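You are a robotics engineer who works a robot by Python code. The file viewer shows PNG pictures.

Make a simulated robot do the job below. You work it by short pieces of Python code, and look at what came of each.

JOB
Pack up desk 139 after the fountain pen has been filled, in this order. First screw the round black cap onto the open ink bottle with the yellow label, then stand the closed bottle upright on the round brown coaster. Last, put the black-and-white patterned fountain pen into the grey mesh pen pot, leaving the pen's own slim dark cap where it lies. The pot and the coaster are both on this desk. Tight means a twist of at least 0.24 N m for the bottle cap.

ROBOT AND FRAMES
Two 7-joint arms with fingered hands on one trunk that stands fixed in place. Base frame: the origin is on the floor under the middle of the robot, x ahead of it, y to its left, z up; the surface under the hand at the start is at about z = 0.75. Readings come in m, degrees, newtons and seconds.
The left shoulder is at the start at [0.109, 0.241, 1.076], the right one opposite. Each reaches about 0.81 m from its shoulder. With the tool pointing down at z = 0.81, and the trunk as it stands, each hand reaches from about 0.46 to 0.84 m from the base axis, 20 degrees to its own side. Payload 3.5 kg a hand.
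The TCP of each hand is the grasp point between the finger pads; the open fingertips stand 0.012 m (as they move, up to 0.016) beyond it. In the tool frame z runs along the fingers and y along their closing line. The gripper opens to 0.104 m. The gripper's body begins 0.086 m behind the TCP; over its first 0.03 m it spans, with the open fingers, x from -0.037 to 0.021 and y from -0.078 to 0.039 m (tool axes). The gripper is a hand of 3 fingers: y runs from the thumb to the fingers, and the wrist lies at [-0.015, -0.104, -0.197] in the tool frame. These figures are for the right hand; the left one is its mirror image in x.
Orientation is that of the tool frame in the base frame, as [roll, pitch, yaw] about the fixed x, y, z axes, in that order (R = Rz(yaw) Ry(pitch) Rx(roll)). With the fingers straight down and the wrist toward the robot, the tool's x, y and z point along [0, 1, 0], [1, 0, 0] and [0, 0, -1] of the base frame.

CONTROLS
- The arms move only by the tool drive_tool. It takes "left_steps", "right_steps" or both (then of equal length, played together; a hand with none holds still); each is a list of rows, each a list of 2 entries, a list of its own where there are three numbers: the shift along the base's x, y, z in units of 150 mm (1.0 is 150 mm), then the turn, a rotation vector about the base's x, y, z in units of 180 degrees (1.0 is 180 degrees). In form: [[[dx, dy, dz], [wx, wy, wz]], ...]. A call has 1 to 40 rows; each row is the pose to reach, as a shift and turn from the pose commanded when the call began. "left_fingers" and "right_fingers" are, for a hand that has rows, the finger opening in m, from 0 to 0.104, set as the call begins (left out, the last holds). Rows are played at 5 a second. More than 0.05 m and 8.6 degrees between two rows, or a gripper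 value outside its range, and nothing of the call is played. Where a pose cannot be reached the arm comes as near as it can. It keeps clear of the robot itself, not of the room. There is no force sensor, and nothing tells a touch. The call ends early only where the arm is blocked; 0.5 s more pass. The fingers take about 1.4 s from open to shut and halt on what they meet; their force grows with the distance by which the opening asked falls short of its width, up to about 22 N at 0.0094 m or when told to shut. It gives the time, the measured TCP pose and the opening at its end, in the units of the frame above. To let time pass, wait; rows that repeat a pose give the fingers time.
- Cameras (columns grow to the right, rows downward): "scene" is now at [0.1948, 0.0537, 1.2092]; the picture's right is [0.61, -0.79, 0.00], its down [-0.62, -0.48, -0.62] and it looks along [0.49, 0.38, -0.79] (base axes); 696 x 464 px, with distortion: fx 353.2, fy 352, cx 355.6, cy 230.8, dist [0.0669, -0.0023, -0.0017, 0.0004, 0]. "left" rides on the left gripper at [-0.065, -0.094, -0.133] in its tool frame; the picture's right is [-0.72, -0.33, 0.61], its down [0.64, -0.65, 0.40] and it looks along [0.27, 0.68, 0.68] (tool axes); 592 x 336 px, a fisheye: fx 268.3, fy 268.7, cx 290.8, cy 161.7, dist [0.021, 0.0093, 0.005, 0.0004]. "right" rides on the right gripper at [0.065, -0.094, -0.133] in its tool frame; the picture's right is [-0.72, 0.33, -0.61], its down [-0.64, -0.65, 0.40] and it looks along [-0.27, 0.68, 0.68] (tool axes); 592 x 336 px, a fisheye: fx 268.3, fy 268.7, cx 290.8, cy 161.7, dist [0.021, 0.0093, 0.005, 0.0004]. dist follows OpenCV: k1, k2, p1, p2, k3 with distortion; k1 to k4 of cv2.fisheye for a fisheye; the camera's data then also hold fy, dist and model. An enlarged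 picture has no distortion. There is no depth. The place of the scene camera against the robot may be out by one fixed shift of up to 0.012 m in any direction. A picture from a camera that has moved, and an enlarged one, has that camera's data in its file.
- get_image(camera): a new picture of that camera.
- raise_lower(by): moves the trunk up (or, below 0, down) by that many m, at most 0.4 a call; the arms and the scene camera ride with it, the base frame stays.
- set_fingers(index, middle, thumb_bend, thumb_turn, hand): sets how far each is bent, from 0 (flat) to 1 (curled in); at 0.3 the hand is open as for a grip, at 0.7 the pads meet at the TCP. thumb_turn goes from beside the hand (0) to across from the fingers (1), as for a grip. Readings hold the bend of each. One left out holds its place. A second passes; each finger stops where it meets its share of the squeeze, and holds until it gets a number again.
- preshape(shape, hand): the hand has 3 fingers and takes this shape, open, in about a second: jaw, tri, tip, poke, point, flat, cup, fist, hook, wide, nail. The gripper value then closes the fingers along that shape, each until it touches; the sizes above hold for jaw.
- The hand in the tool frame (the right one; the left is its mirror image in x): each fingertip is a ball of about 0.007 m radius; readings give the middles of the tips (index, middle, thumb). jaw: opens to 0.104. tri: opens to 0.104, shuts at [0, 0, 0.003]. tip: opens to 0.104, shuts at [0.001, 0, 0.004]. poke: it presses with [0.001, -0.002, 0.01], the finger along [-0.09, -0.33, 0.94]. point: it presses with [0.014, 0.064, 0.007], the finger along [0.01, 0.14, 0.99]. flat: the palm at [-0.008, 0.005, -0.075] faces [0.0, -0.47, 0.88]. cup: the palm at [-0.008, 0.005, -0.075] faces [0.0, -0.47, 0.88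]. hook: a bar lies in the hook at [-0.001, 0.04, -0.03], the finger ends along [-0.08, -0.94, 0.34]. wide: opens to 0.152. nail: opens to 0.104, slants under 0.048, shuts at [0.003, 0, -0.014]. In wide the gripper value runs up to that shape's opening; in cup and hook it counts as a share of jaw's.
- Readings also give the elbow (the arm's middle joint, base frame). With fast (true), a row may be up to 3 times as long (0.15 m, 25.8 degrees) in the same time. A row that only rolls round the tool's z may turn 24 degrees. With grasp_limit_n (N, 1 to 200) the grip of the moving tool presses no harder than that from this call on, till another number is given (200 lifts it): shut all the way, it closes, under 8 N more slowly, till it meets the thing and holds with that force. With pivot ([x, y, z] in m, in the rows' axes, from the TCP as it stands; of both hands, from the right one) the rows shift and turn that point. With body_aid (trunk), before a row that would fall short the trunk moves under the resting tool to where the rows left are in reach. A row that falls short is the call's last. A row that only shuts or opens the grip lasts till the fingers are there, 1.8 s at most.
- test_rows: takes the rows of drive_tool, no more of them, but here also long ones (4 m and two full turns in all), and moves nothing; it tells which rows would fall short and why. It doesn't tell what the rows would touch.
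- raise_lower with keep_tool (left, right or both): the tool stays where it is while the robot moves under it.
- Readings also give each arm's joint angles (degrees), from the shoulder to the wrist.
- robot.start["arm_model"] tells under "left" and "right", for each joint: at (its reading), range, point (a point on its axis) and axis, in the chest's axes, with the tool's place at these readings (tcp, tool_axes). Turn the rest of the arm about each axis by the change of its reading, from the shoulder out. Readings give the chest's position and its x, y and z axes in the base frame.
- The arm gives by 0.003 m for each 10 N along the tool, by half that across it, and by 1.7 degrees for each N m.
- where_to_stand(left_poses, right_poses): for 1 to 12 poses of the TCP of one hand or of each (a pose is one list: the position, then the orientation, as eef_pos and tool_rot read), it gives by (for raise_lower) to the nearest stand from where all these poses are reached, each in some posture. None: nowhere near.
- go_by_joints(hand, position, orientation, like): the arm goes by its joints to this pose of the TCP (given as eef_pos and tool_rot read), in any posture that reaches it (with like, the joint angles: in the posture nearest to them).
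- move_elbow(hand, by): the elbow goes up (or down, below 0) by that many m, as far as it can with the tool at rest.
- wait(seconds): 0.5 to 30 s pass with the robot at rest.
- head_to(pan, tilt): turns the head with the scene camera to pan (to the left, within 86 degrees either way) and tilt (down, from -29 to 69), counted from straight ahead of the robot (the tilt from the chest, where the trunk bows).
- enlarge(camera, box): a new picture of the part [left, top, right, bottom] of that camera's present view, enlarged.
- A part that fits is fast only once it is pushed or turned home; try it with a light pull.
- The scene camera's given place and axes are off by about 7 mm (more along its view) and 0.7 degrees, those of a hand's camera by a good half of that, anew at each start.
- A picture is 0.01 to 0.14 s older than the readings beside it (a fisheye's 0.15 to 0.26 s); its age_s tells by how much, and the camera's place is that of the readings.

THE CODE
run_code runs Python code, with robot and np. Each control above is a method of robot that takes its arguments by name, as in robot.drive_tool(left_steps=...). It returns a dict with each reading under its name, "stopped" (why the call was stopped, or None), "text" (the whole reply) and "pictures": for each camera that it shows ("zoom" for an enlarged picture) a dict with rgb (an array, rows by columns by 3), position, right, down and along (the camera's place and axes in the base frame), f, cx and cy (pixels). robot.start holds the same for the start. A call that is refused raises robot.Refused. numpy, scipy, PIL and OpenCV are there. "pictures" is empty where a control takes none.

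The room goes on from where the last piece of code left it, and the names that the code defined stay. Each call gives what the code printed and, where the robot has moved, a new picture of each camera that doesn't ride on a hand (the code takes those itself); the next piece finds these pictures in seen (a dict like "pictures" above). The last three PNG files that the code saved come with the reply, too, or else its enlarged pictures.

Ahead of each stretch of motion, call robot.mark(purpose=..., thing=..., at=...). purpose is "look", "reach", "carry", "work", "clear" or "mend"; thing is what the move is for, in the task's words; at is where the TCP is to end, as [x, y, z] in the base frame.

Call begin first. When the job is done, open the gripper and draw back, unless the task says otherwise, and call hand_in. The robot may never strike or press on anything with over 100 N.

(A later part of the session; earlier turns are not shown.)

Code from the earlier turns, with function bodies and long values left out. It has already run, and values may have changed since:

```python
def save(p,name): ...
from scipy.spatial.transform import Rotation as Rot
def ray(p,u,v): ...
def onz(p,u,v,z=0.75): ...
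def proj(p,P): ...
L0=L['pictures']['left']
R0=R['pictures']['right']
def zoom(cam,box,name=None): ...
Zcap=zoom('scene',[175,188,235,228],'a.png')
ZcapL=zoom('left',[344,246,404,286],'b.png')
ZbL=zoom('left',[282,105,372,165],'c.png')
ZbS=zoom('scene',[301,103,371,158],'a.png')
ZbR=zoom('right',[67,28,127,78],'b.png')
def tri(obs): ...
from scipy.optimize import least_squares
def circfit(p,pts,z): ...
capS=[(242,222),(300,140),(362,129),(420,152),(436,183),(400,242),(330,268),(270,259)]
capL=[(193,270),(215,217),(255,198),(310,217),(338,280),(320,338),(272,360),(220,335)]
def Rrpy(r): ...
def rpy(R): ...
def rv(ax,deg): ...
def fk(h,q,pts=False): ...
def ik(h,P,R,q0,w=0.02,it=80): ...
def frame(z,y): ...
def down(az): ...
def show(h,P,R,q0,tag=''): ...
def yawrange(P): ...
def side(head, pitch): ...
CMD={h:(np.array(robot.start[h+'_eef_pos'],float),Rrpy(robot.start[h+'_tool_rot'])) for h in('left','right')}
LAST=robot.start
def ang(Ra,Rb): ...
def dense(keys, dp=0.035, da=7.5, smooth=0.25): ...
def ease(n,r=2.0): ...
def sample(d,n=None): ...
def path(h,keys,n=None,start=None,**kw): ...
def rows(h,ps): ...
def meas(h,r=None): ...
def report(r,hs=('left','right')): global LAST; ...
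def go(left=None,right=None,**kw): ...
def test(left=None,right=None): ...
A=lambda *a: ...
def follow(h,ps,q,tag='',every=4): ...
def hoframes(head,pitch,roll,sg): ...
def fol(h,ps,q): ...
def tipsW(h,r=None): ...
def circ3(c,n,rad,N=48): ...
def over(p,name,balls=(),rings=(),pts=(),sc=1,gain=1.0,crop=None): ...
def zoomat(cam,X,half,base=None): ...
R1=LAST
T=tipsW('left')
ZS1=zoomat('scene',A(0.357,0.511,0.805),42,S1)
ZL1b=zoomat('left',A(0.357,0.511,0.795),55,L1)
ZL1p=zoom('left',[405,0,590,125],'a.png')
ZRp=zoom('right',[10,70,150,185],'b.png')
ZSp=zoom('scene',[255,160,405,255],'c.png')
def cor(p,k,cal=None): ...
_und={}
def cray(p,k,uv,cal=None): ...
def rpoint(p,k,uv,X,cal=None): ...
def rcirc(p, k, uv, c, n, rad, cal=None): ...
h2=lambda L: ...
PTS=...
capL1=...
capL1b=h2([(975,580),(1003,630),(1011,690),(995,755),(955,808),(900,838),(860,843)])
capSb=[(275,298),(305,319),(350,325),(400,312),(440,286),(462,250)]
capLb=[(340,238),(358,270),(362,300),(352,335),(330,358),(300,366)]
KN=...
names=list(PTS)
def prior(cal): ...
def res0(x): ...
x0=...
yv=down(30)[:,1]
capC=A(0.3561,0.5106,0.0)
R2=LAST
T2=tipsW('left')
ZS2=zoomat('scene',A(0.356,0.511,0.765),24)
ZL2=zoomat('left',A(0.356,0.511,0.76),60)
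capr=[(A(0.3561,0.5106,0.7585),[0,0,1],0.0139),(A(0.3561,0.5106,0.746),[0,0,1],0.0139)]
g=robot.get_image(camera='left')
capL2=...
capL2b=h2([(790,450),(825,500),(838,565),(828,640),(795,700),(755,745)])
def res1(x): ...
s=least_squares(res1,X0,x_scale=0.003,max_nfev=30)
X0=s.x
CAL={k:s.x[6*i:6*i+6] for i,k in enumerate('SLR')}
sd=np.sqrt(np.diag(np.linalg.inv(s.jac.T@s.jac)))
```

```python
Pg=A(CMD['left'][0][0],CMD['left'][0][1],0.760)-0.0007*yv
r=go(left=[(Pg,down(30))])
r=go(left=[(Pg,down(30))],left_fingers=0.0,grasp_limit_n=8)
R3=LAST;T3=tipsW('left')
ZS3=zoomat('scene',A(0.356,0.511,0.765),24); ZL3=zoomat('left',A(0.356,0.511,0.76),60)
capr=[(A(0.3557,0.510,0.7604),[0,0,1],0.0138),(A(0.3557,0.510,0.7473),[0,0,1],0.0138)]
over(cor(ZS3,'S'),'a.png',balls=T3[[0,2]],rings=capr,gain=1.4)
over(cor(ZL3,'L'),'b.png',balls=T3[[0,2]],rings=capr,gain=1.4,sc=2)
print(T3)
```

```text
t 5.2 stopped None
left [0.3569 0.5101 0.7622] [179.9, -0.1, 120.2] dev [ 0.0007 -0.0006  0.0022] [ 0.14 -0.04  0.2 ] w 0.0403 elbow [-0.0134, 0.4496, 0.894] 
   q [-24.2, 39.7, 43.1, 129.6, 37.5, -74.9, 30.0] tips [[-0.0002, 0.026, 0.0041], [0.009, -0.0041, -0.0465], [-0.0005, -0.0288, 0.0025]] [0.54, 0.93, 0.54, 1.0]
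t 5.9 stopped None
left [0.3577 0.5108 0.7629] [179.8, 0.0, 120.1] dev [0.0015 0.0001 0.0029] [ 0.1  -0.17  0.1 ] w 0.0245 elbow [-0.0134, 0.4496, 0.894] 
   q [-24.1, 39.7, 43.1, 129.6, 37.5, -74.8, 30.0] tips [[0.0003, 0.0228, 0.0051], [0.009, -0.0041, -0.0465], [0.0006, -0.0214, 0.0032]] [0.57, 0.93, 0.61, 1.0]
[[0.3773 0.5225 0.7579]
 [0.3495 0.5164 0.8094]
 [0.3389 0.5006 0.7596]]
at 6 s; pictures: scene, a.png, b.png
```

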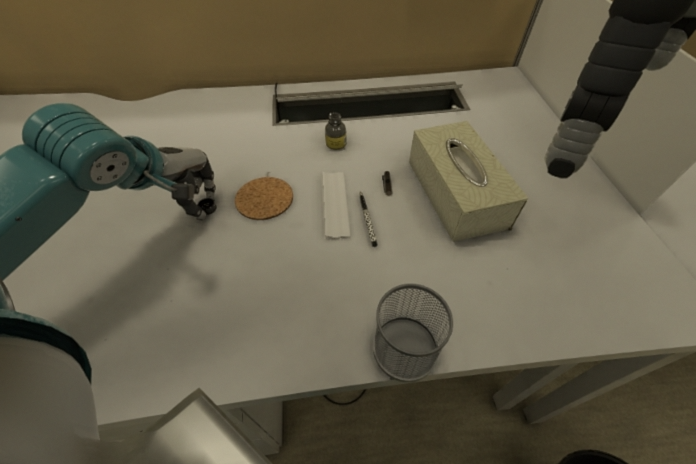

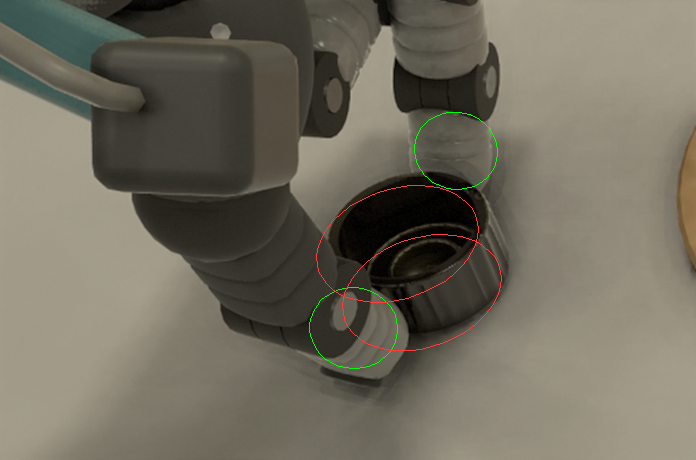

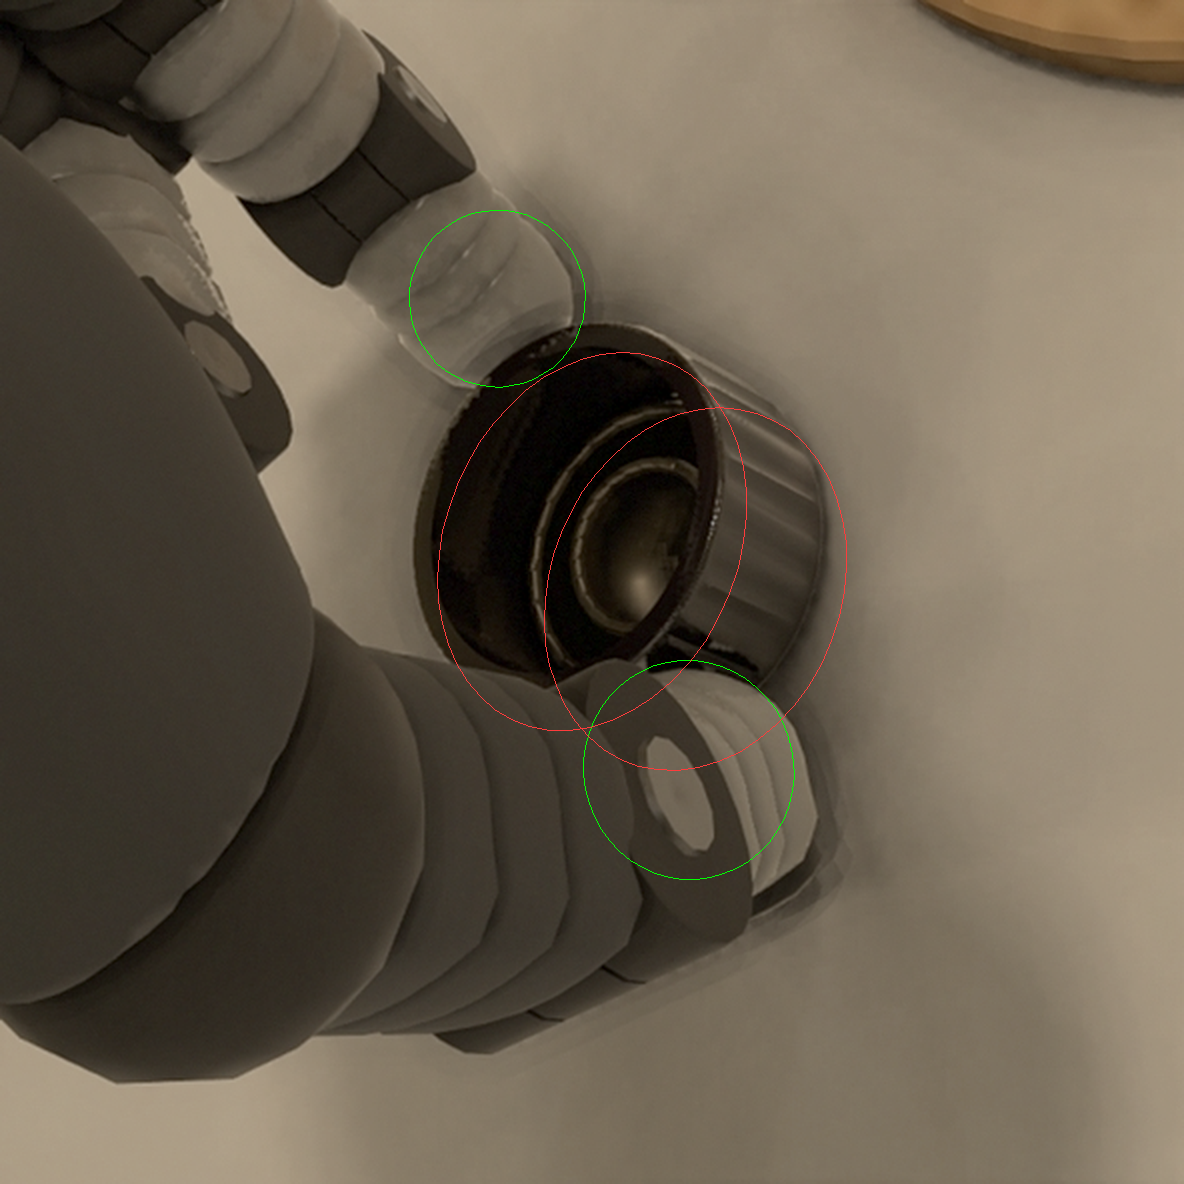

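```python
robot.mark(purpose='carry',thing='round black cap',at=[0.51,0.08,1.0])
r=robot.raise_lower(by=0.10,keep_tool='right'); print(r['text'])
LAST=r
```

```text
clock: 8.2
left_eef_pos: [0.3568, 0.5101, 0.8586]
left_tool_rot: [-179.8, 0.0, 120.2]
left_width: 0.0096
left_shape: tip
left_bend: [0.67, 0.93, 0.65, 1.0]
left_fingertips: [[-0.0013, 0.0095, 0.0046], [0.0098, -0.0039, -0.0471], [0.0002, -0.0113, 0.0027]]
left_joint angles: [-16.1, 37.3, 36.8, 124.8, 33.0, -80.8, 25.1]
left_elbow: [-0.0022, 0.4343, 0.9611]
right_eef_pos: [0.4037, 0.0689, 1.1031]
right_tool_rot: [-180.0, 0.0, 90.1]
right_width: 0.1037
right_shape: jaw
right_bend: [0.3, 0.3, 0.3, 0.97]
right_fingertips: [[0.0065, 0.0575, 0.0037], [-0.0107, 0.0587, 0.0046], [0.0, -0.0586, 0.0026]]
right_joint angles: [114.4, 1.1, -79.3, 107.4, 72.2, -105.4, 101.9]
right_elbow: [0.3627, -0.2178, 1.2626]
trunk travel left (down, up): [-0.275, 0.479]
chest position: [0.0536, -0.0002, 1.1801]
chest axes: [[0.9889, 0.0, -0.1484], [0.0, 1.0, 0.0], [0.1484, 0.0, 0.9889]]
head pan, tilt: [37.7, 51.8]
at 8 s; pictures: scene
```

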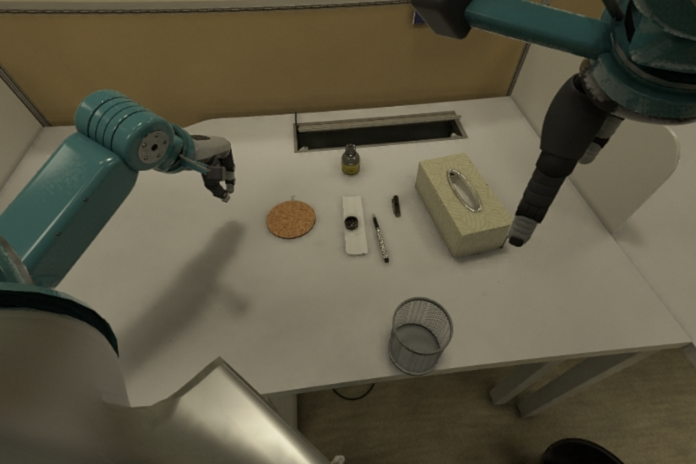

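```python
S4=robot.get_image(camera='scene')['pictures']['scene']
print({k:v for k,v in S4.items() if k!='rgb'})
ZS4=zoom('scene',[316,190,412,268],'a.png')
L4=robot.get_image(camera='left')['pictures']['left']; save(L4,'l4.png')
R4=robot.get_image(camera='right')['pictures']['right']
X=onz(cor(S4,'S'),351,222,0.76); print(X)
ZR4=zoomat('right',X,35,R4); save(ZR4,'b.png')
```

```text
{'position': array([0.1484, 0.0537, 1.312 ]), 'right': array([ 0.6116, -0.7912,  0.    ]), 'down': array([-0.6216, -0.4805, -0.6186]), 'along': array([ 0.4894,  0.3784, -0.7857]), 'f': 353.2, 'cx': 355.6, 'cy': 230.8, 'fy': 352.0, 'dist': array([ 0.0669, -0.0023, -0.0017,  0.0004,  0.    ]), 'model': 'radial', 'age_s': 0.095}
[0.4966 0.347  0.76  ]
at 8 s; pictures: a.png, l4.png, b.png
```

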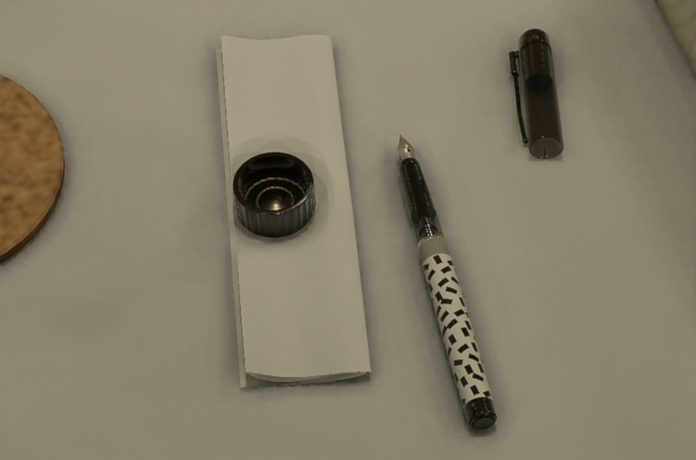

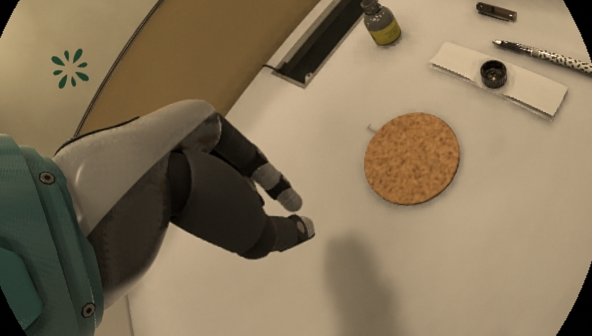

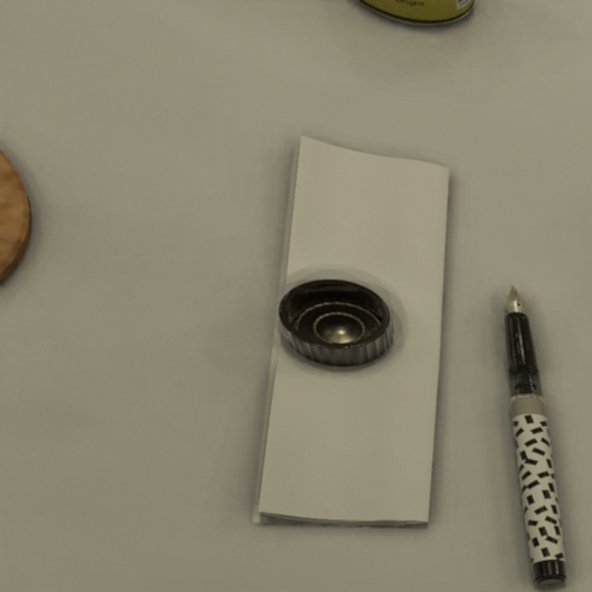

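```python
CH_p=np.array(LAST['chest position']); CH_R=np.array(LAST['chest axes']).T
CMD['left']=(CMD['left'][0]+A(0,0,0.10),CMD['left'][1])
R4r=LAST;T4=tipsW('left')
ZS4b=zoomat('scene',X,16,S4); save(ZS4b,'a.png')
ZL4=zoomat('left',X,28,L4); save(ZL4,'b.png')
ZL4f=zoomat('left',meas('left')[0],50,L4); over(cor(ZL4f,'L'),'c.png',balls=T4[[0,2]],gain=1.4)
```

```text
at 8 s; pictures: a.png, b.png, c.png
```

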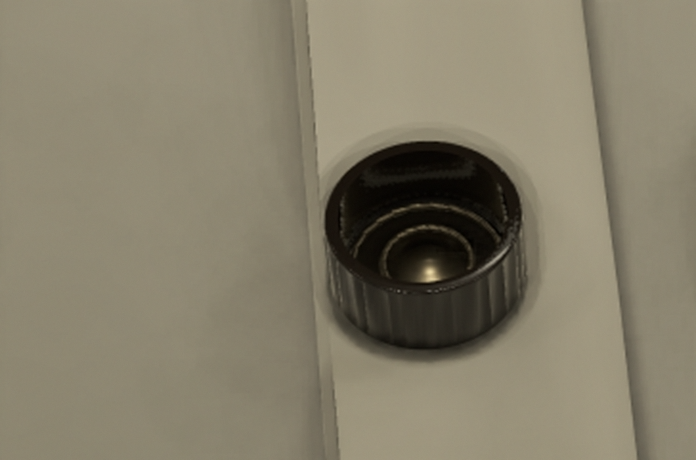

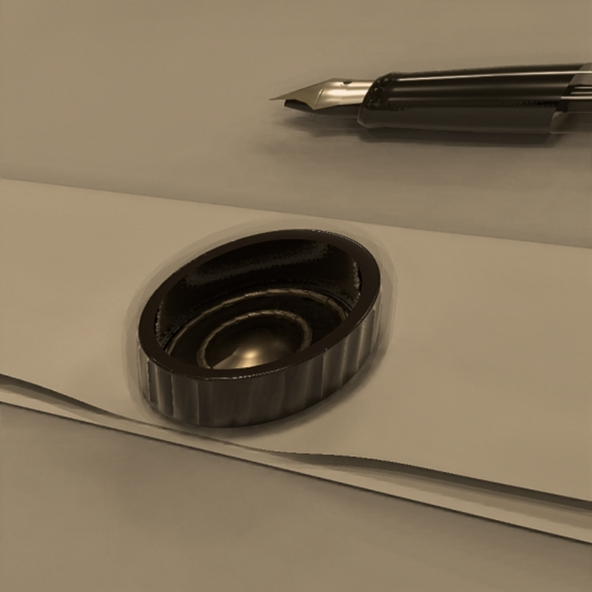

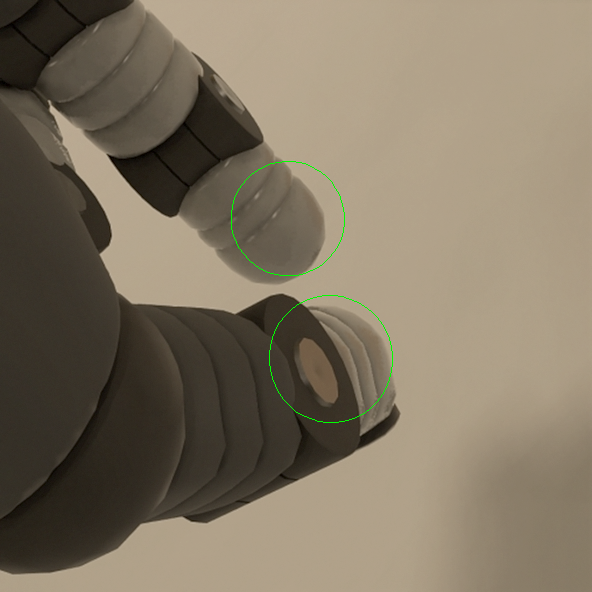

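```python
c4S=[(325,222),(345,177),(385,150),(428,141),(475,152),(510,181),(523,220),(510,256),(470,283),(420,293),(370,283),(337,256)]
c4Sb=[(335,300),(360,329),(395,345),(425,349),(465,341),(500,319),(522,285)]
c4L=[(138,333),(155,292),(200,257),(250,236),(300,229),(350,238),(378,264),(377,298),(345,334),(290,364),(220,379),(165,370)]
c4Lb=[(148,403),(180,422),(225,427),(280,416),(330,391),(368,356)]
c4R=[(279,312),(292,289),(330,279),(365,287),(391,316),(380,335),(345,347),(300,335)]
c4Rb=[(288,345),(315,361),(345,366),(375,359),(392,343)]
n0=len(X0)
def res2(x):
    cal={k:x[6*i:6*i+6] for i,k in enumerate('SLR')}; cx,cy,zt,hc,rc=x[18:23]; c=x[n0:n0+3]
    out=[res1(x[:n0]),[(zt-0.7485)/0.0015]]
    for p_,k,a,b in((ZS4b,'S',c4S,c4Sb),(ZL4,'L',c4L,c4Lb),(ZR4,'R',c4R,c4Rb)):
        out+= [rcirc(p_,k,a,c+A(0,0,hc),[0,0,1],rc,cal)/0.0015,rcirc(p_,k,b,c+A(0,0,0.0007),[0,0,1],rc,cal)/0.0015]
    out+=[rpoint(ZL4,'L',(269,99),x[23:26],cal)/0.0009,rpoint(ZS4,'S',(400,134),x[23:26],cal)/0.0009,rpoint(ZR4,'R',(513,285),x[23:26],cal)/0.0009]
    out+=[rpoint(ZL4f,'L',(274,232),T4[0],cal)/0.001,rpoint(ZL2,'L',h2([(455,285)])[0],T2[0],cal)/0.001]
    return np.concatenate(out)
s=least_squares(res2,np.r_[X0,0.497,0.347,0.749],x_scale=0.003,max_nfev=30); X1=s.x
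CAL={k:s.x[6*i:6*i+6] for i,k in enumerate('SLR')}
sd=np.sqrt(np.diag(np.linalg.inv(s.jac.T@s.jac)))
for k in CAL: print(k,CAL[k][:3],np.degrees(CAL[k][3:]))
print('cap0',s.x[18:23],'cap now',s.x[n0:],sd[n0:],'cost',s.cost); print(s.fun[-70:].round(1))
for j,n in enumerate(names): print(n,s.x[23+3*j:26+3*j])
```

```text
S [-0.0092 -0.0035  0.0068] [-0.3424 -0.005  -0.202 ]
L [ 0.0012  0.0013 -0.0029] [ 0.2882  0.0371 -0.0256]
R [ 0.0007 -0.0005  0.0025] [-0.0072  0.1226 -0.0043]
cap0 [0.3559 0.5089 0.748  0.0134 0.0138] cap now [0.4967 0.3452 0.7527] [0.0015 0.0012 0.002 ] cost 25.2606507287136
[-0.1 -0.3 -0.1 -0.3 -0.3 -0.1  0.4  0.4  0.2  0.2  0.3  0.1 -0.   0.1
 -0.1 -0.3 -0.3  0.1  0.1  0.1  0.   0.2  0.2  0.   0.2  0.4  0.3  0.
 -0.1 -0.2 -0.2 -0.3 -0.2 -0.2 -0.3 -0.3  0.1  0.  -0.   0.1  0.1 -0.3
  0.1  0.1 -0.1 -0.1 -0.1  0.5  0.6  0.8  0.2  0.6  0.4  0.3 -0.3  0.1
  1.9 -0.5  0.1 -0.2 -0.  -0.4 -0.1 -0.2  1.2 -1.3 -0.5  0.7  0.3  0.6]
nib [0.5492 0.33   0.7538]
A [0.5441 0.4133 0.7563]
B [0.4343 0.3113 0.7564]
C [0.462  0.2825 0.7492]
staple [0.4848 0.4982 0.7483]
mouth [0.6275 0.4505 0.8131]
at 8 s; pictures: none, as the robot has not moved
```

```python
cap2=X1[n0:n0+3].copy(); HC=0.0135; RC=0.0138
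Rg=down(40); Pg=cap2-0.0027*Rg[:,0]-0.001*Rg[:,1]; Pg[2]=0.7675
robot.mark(purpose='mend',thing='round black cap',at=Pg.round(4).tolist())
r=robot.preshape(shape='jaw',hand='left'); report(r,['left'])
ps=path('left',[(Pg+A(-0.005,0.006,0.05),Rg),(Pg+A(0,0,0.007),Rg)],dp=0.03)
r=go(left=ps,left_fingers=0.042)
R5=LAST;T5=tipsW('left')
ZS5=zoomat('scene',cap2+A(0,0,0.015),22); ZL5=zoomat('left',cap2+A(0,0,0.012),60); ZR5=zoomat('right',cap2+A(0,0,0.015),24)
capr=[(cap2+A(0,0,HC),[0,0,1],RC),(cap2+A(0,0,0.0007),[0,0,1],RC)]
over(cor(ZS5,'S'),'a.png',balls=T5,rings=capr,gain=1.4)
over(cor(ZL5,'L'),'b.png',balls=T5,rings=capr,gain=1.4)
over(cor(ZR5,'R'),'c.png',balls=T5,rings=capr,gain=1.4)
print(T5)
```

```text
t 9.3 stopped None
left [0.3569 0.5101 0.8591] [-179.9, 0.0, 120.2] dev [ 0.0007 -0.0006 -0.0009] [-0.05  0.09  0.2 ] w 0.0935 elbow [-0.0004, 0.4389, 0.958] 
   q [-16.1, 37.3, 36.9, 124.9, 33.1, -80.9, 25.2] tips [[-0.0048, 0.0539, 0.0039], [0.0103, 0.051, 0.0042], [0.0002, -0.0562, 0.0031]] [0.33, 0.36, 0.34, 0.98]
t 12.1 stopped None
left [0.4972 0.3423 0.7737] [-179.9, 0.0, 130.0] dev [-0.0005 -0.0002 -0.0008] [-0.06  0.08  0.  ] w 0.042 elbow [0.1429, 0.3468, 0.9063] 
   q [17.4, 22.1, -10.0, 105.6, -5.3, -86.8, 51.3] tips [[-0.0058, 0.0281, 0.0042], [0.0107, 0.0273, 0.0052], [-0.0004, -0.0286, 0.0036]] [0.54, 0.54, 0.54, 1.0]
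[[0.5224 0.3559 0.7695]
 [0.5112 0.368  0.7685]
 [0.4755 0.3236 0.7701]]
at 12 s; pictures: scene, a.png, b.png, c.png
```

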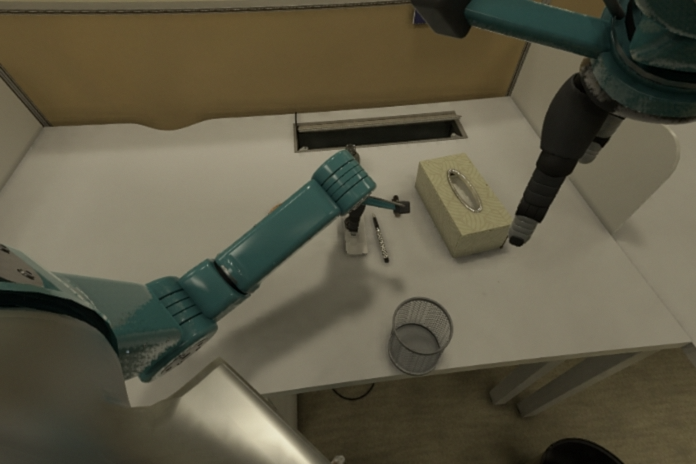

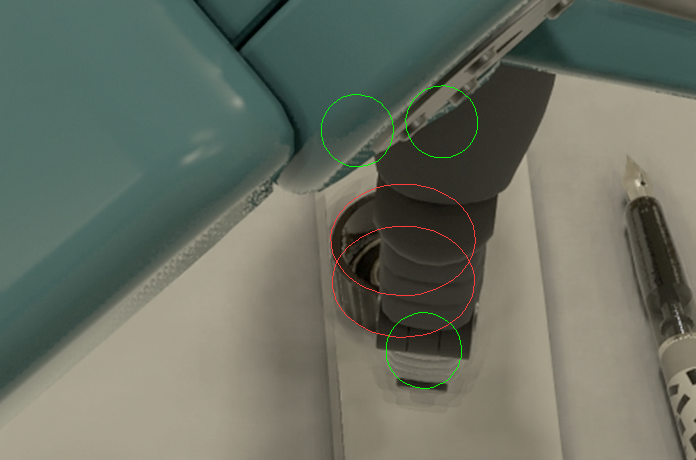

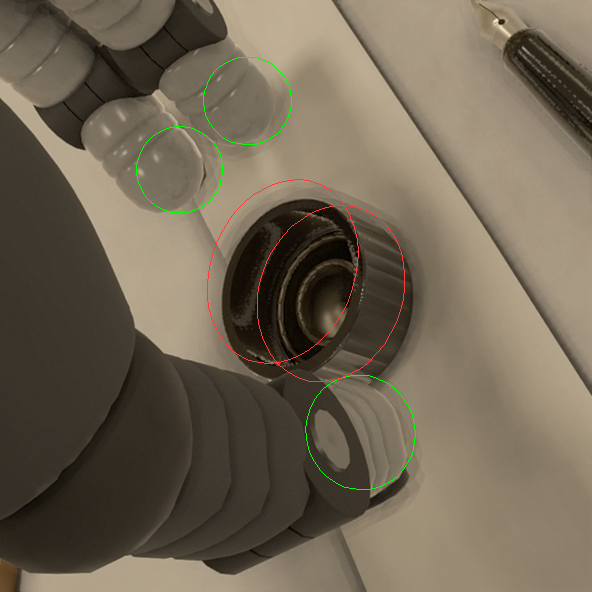

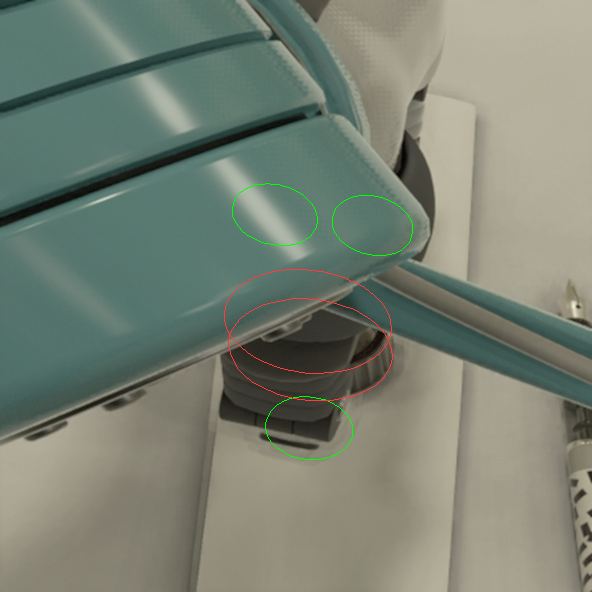

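```python
over(ZL5,'a.png',gain=1.5,sc=3,crop=(190,160,450,420))
over(ZS5,'b.png',gain=1.5,sc=3,crop=(290,150,550,410))
over(ZR5,'c.png',gain=1.5,sc=3,crop=(230,240,490,500))
```

```text
at 12 s; pictures: a.png, b.png, c.png
```

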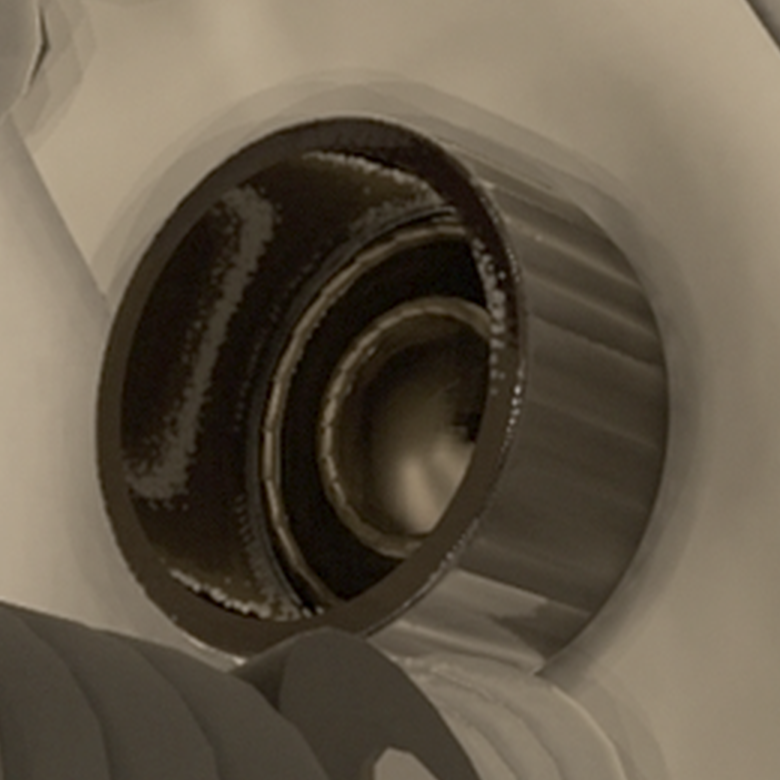

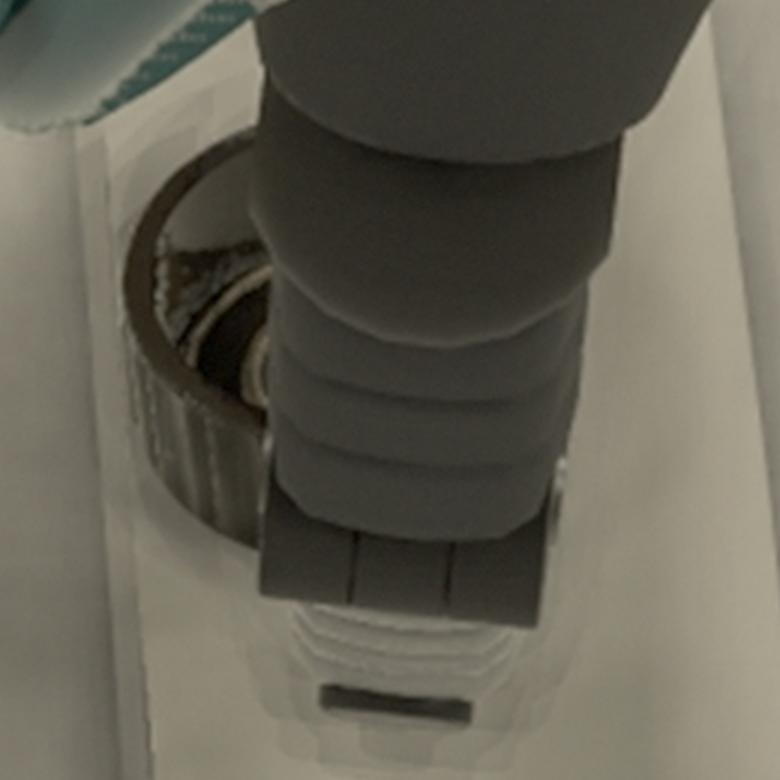

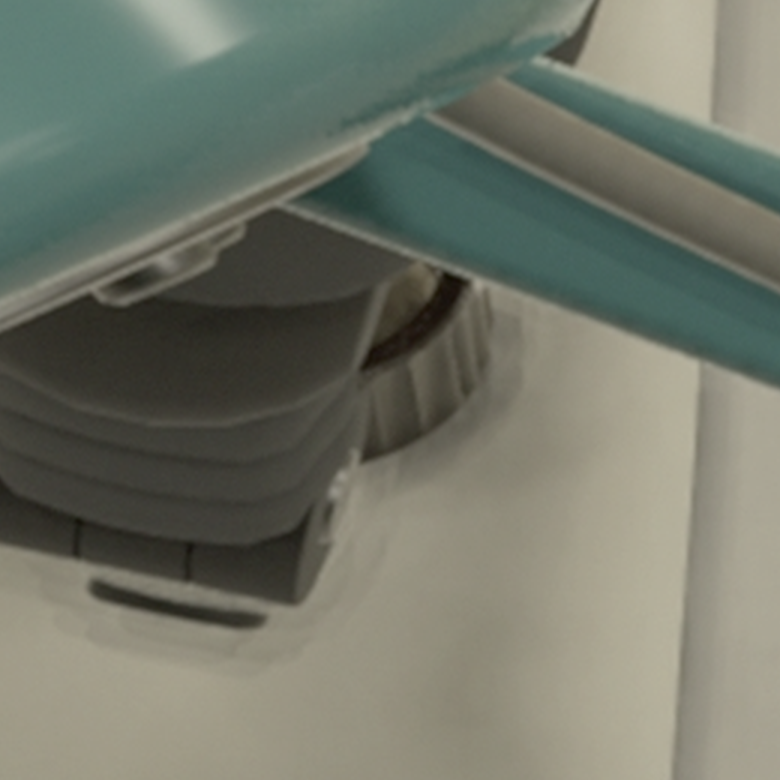

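```python
def uc(L,x0,y0,sc=3): return [(x0+(u+0.5)/sc-0.5,y0+(v+0.5)/sc-0.5) for u,v in L]
c5L=uc([(96,440),(115,315),(165,215),(240,148),(345,117),(420,133),(480,183),(518,270),(524,375),(497,480),(440,572),(365,634),(185,630),(120,545)],190,160)
c5Lb=uc([(600,215),(645,290),(667,385),(663,490),(630,578),(575,640)],190,160)
c5S=uc([(250,127),(190,160),(140,220),(124,290),(145,360),(200,410),(255,435)],290,150)
c5Sb=uc([(165,490),(205,527),(250,548)],290,150)
c5R=uc([(472,288),(445,330),(400,360),(365,375)],230,240); c5Rb=uc([(487,365),(455,413),(410,443),(365,462)],230,240)
def fitcap(obs,c0,n0_=(0,0,1),free_n=False,hc=None,rc=None):
    hc=hc or HC; rc=rc or RC; n0_=np.array(n0_,float); e1=np.cross(n0_,[0.3,0.5,0.81]);e1/=np.linalg.norm(e1);e2=np.cross(n0_,e1)
    def nn(x):
        n=n0_+(x[3]*e1+x[4]*e2 if free_n else 0); return n/np.linalg.norm(n)
    def f(x):
        n=nn(x); out=[]
        for p_,k,rim,base in obs:
            if len(rim): out.append(rcirc(p_,k,rim,x[:3]+hc*n,n,rc))
            if len(base): out.append(rcirc(p_,k,base,x[:3]+0.0007*n,n,rc))
        return np.concatenate(out)*1000
    s=least_squares(f,np.r_[c0,[0,0] if free_n else []],x_scale=0.003)
    return s.x[:3],nn(s.x),round(float(np.sqrt(np.mean(s.fun**2))),2)
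print('L only',fitcap([(ZL5,'L',c5L,c5Lb)],cap2),fitcap([(ZL5,'L',c5L,c5Lb)],cap2,free_n=True))
print('all',fitcap([(ZL5,'L',c5L,c5Lb),(ZS5,'S',c5S,c5Sb),(ZR5,'R',c5R,c5Rb)],cap2))
print('earlier',fitcap([(ZS4b,'S',c4S,c4Sb),(ZL4,'L',c4L,c4Lb),(ZR4,'R',c4R,c4Rb)],cap2,free_n=True))
print('S+R now',fitcap([(ZS5,'S',c5S,c5Sb),(ZR5,'R',c5R,c5Rb)],cap2),'S+R before',fitcap([(ZS4b,'S',c4S,c4Sb),(ZR4,'R',c4R,c4Rb)],cap2))
for z in (0.748,0.750,0.752):
    print(z,circfit(cor(ZS5,'S'),c5S,z+HC)[0],circfit(cor(ZS4b,'S'),c4S,z+HC)[0],circfit(cor(ZL5,'L'),c5L,z+HC)[0])
print('nib L5',rpoint(ZS5,'S',(628,154),X1[23:26]),rpoint(ZR5,'R',(573,279),X1[23:26]))
```

```text
L only (array([0.4957, 0.3473, 0.7466]), array([0., 0., 1.]), 0.26) (array([0.496 , 0.3465, 0.7472]), array([-0.0407,  0.0388,  0.9984]), 0.12)
all (array([0.4958, 0.3452, 0.751 ]), array([0., 0., 1.]), 1.03)
earlier (array([0.4968, 0.3449, 0.7526]), array([-0.0056,  0.0349,  0.9994]), 0.4)
S+R now (array([0.5007, 0.349 , 0.7453]), array([0., 0., 1.]), 0.27) S+R before (array([0.4991, 0.3474, 0.7483]), array([0., 0., 1.]), 0.26)
0.748 [0.4991 0.3471 0.014 ] [0.4992 0.3475 0.0137] [0.4954 0.3464 0.0135]
0.75 [0.4978 0.346  0.014 ] [0.4979 0.3464 0.0137] [0.495  0.3448 0.0133]
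0.752 [0.4965 0.345  0.0139] [0.4967 0.3454 0.0136] [0.4945 0.3432 0.0132]
nib L5 [-0.0002  0.0001 -0.0001] [-0.0003  0.0002 -0.0001]
at 12 s; pictures: none, as the robot has not moved
```

```python
Pg2=CMD['left'][0]+0.0005*Rg[:,0]+0.0005*Rg[:,1]; Pg2[2]=0.7645
r=go(left=path('left',[(Pg2,Rg)],n=2))
```

```text
t 12.8 stopped None
left [0.499  0.3447 0.7643] [-180.0, 0.1, 130.0] dev [ 0.0013  0.0015 -0.0002] [-0.08 -0.06  0.  ] w 0.042 elbow [0.1433, 0.348, 0.9058] 
   q [16.8, 21.9, -10.0, 104.1, -5.5, -84.8, 51.7] tips [[-0.0058, 0.0281, 0.0042], [0.0107, 0.0273, 0.0052], [-0.0004, -0.0286, 0.0036]] [0.54, 0.54, 0.54, 1.0]
at 13 s; pictures: scene
```

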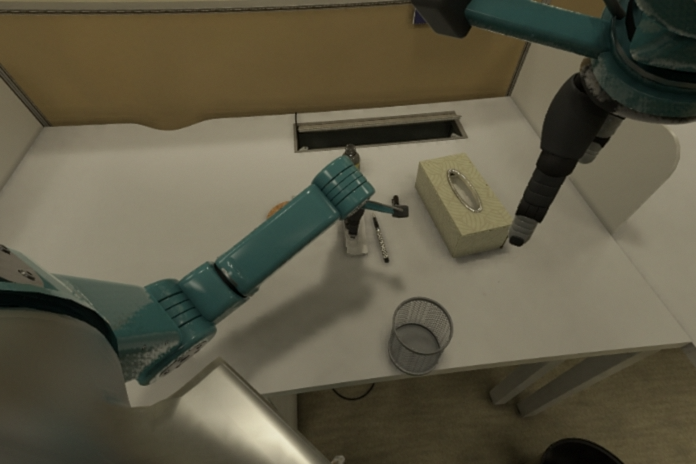

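```python
R6=LAST;T6=tipsW('left')
cap2=A(0.4965,0.3458,0.750)
ZS6=zoomat('scene',cap2+A(0,0,0.015),22); ZL6=zoomat('left',cap2+A(0,0,0.008),60)
capr=[(cap2+A(0,0,HC),[0,0,1],RC),(cap2+A(0,0,0.0007),[0,0,1],RC)]
over(cor(ZS6,'S'),'a.png',balls=T6,rings=capr,gain=1.4)
over(cor(ZL6,'L'),'b.png',balls=T6,rings=capr,gain=1.4,sc=2)
print(T6)
```

```text
[[0.5243 0.3583 0.7601]
 [0.513  0.3704 0.7591]
 [0.4774 0.326  0.7607]]
at 13 s; pictures: a.png, b.png
```

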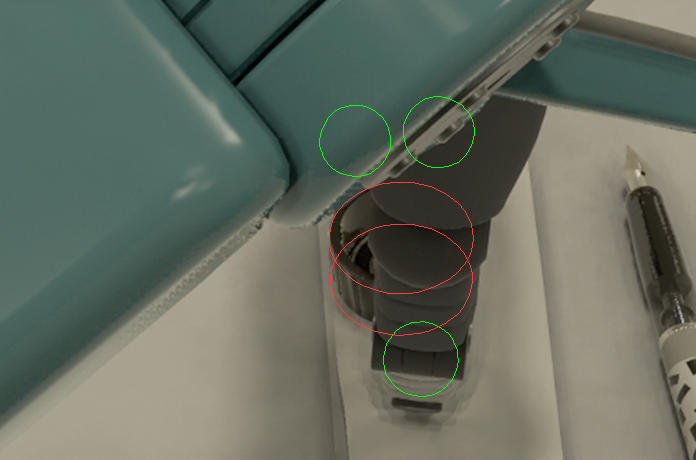

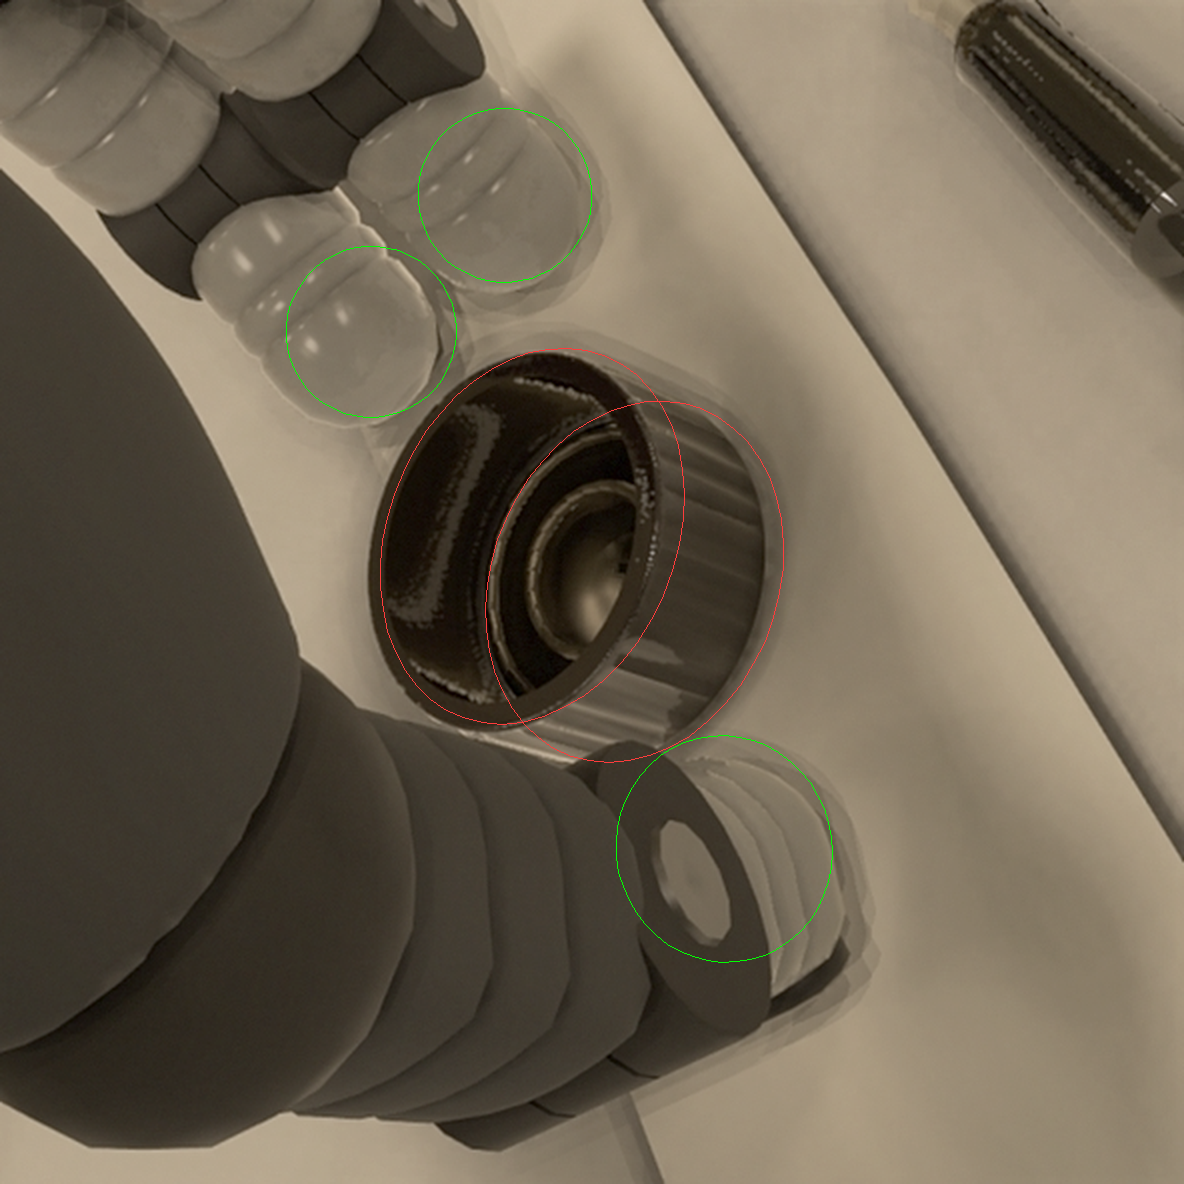

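```python
def camM(p):
    M=np.stack([p['right'],p['down'],p['along']],1).astype(float); U,_,Vt=np.linalg.svd(M); return U@Vt
MOUNT={}
for h,p_ in(('left',L0),('right',R0)):
    P,R=meas(h,robot.start); MOUNT[h]=(R.T@(p_['position']-P),R.T@camM(p_)); print(MOUNT[h])
def tcp_of(h,p):
    t,M=MOUNT[h]; R=camM(p)@M.T; return np.array(p['position'])-R@t,R
for nm,p_,r_ in(('1',ZL1b,R1),('2',ZL2,R2),('3',ZL3,R3),('4',ZL4f,R4r),('5',ZL5,R5),('6',ZL6,R6)):
    P,R=tcp_of('left',p_); Pm,Rm=meas('left',r_); print(nm,P,(P-Pm).round(4),np.degrees(Rot.from_matrix(R@Rm.T).as_rotvec()).round(2))
```

```text
(array([-0.0659, -0.0954, -0.1335]), array([[-0.7201,  0.6396,  0.269 ],
       [-0.326 , -0.6542,  0.6825],
       [ 0.6124,  0.4038,  0.6796]]))
(array([ 0.0665, -0.0951, -0.1325]), array([[-0.7188, -0.6417, -0.2676],
       [ 0.3279, -0.6523,  0.6834],
       [-0.6131,  0.4035,  0.6792]]))
1 [0.3579 0.5106 0.8283] [ 0.0002  0.0002 -0.0003] [-0.03 -0.01  0.13]
2 [0.3564 0.5111 0.7652] [-0.0012 -0.0005  0.0003] [0.05 0.   0.01]
3 [0.3578 0.5107 0.7628] [ 0.0001 -0.0001 -0.0001] [-0.01 -0.1  -0.13]
4 [0.3564 0.5108 0.8591] [-0.0004  0.0007  0.0005] [ 0.13 -0.17 -0.12]
5 [0.4971 0.3449 0.7736] [-0.0001  0.0026 -0.0001] [ 0.09 -0.03 -0.07]
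6 [0.4981 0.3446 0.7644] [-0.0009 -0.0001  0.0001] [ 0.08  0.07 -0.06]
at 13 s; pictures: none, as the robot has not moved
```

```python
r=go(left=[CMD['left']],left_fingers=0.0,grasp_limit_n=6)
R7=LAST;T7=tipsW('left')
ZL7=zoomat('left',cap2+A(0,0,0.008),60)
over(cor(ZL7,'L'),'b.png',balls=T7,rings=capr,gain=1.4,sc=2)
```

```text
t 13.5 stopped None
left [0.4989 0.3445 0.7643] [-180.0, 0.1, 130.0] dev [ 0.0012  0.0013 -0.0002] [-0.08 -0.06  0.  ] w 0.0241 elbow [0.1433, 0.348, 0.9058] 
   q [16.8, 21.9, -10.0, 104.2, -5.6, -84.8, 51.7] tips [[-0.0065, 0.0202, 0.0035], [0.0109, 0.0202, 0.0046], [-0.0001, -0.0212, 0.0031]] [0.6, 0.6, 0.6, 1.0]
at 14 s; pictures: scene, b.png
```

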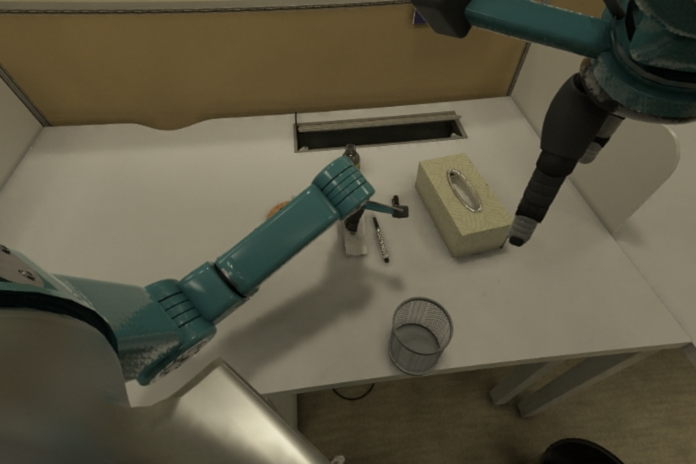

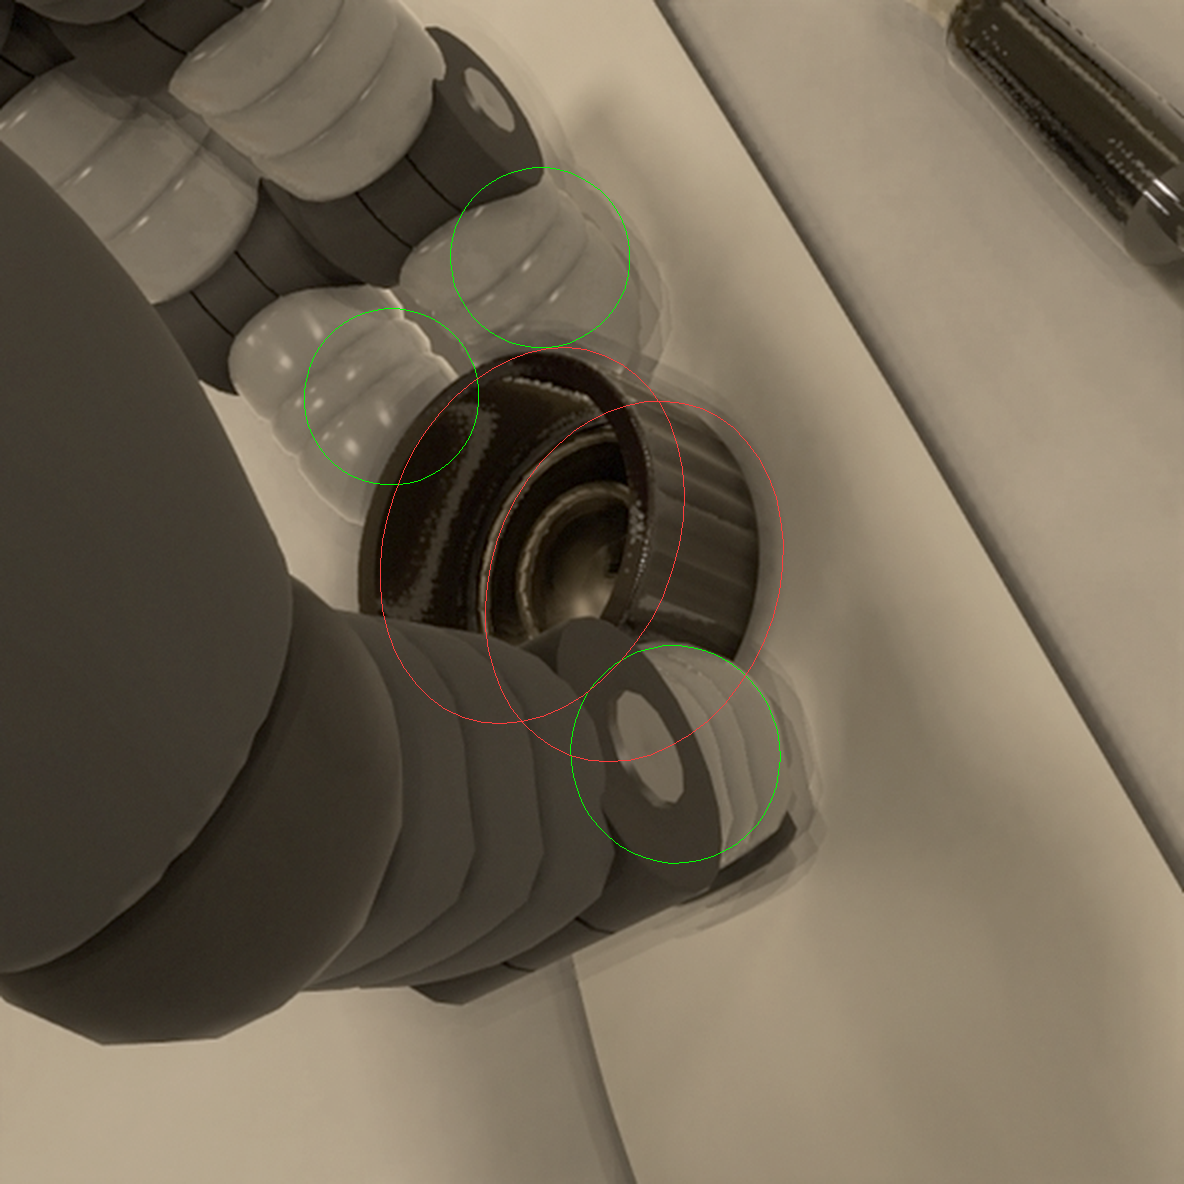

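```python
robot.mark(purpose='carry',thing='round black cap',at=[0.49,0.08,1.02])
r=go(left=path('left',[(CMD['left'][0]+A(0,0,0.025),Rg)],dp=0.012))
R8=LAST;T8=tipsW('left')
ZL8=zoomat('left',meas('left')[0]+A(0,0,-0.006),60)
over(ZL8,'b.png',gain=1.4,sc=2)
ZS8=zoomat('scene',cap2+A(0,0,0.02),40); save(ZS8,'a.png')
```

```text
t 15.2 stopped None
left [0.498  0.3429 0.7892] [-180.0, 0.1, 130.0] dev [ 0.0003 -0.0003 -0.0003] [-0.08 -0.06  0.  ] w 0.0179 elbow [0.1494, 0.3552, 0.9027] 
   q [18.0, 22.3, -9.2, 107.8, -4.6, -89.3, 50.3] tips [[-0.007, 0.0159, 0.0041], [0.0114, 0.0167, 0.0047], [-0.0006, -0.0195, 0.0032]] [0.63, 0.62, 0.63, 1.0]
at 15 s; pictures: scene, b.png, a.png
```

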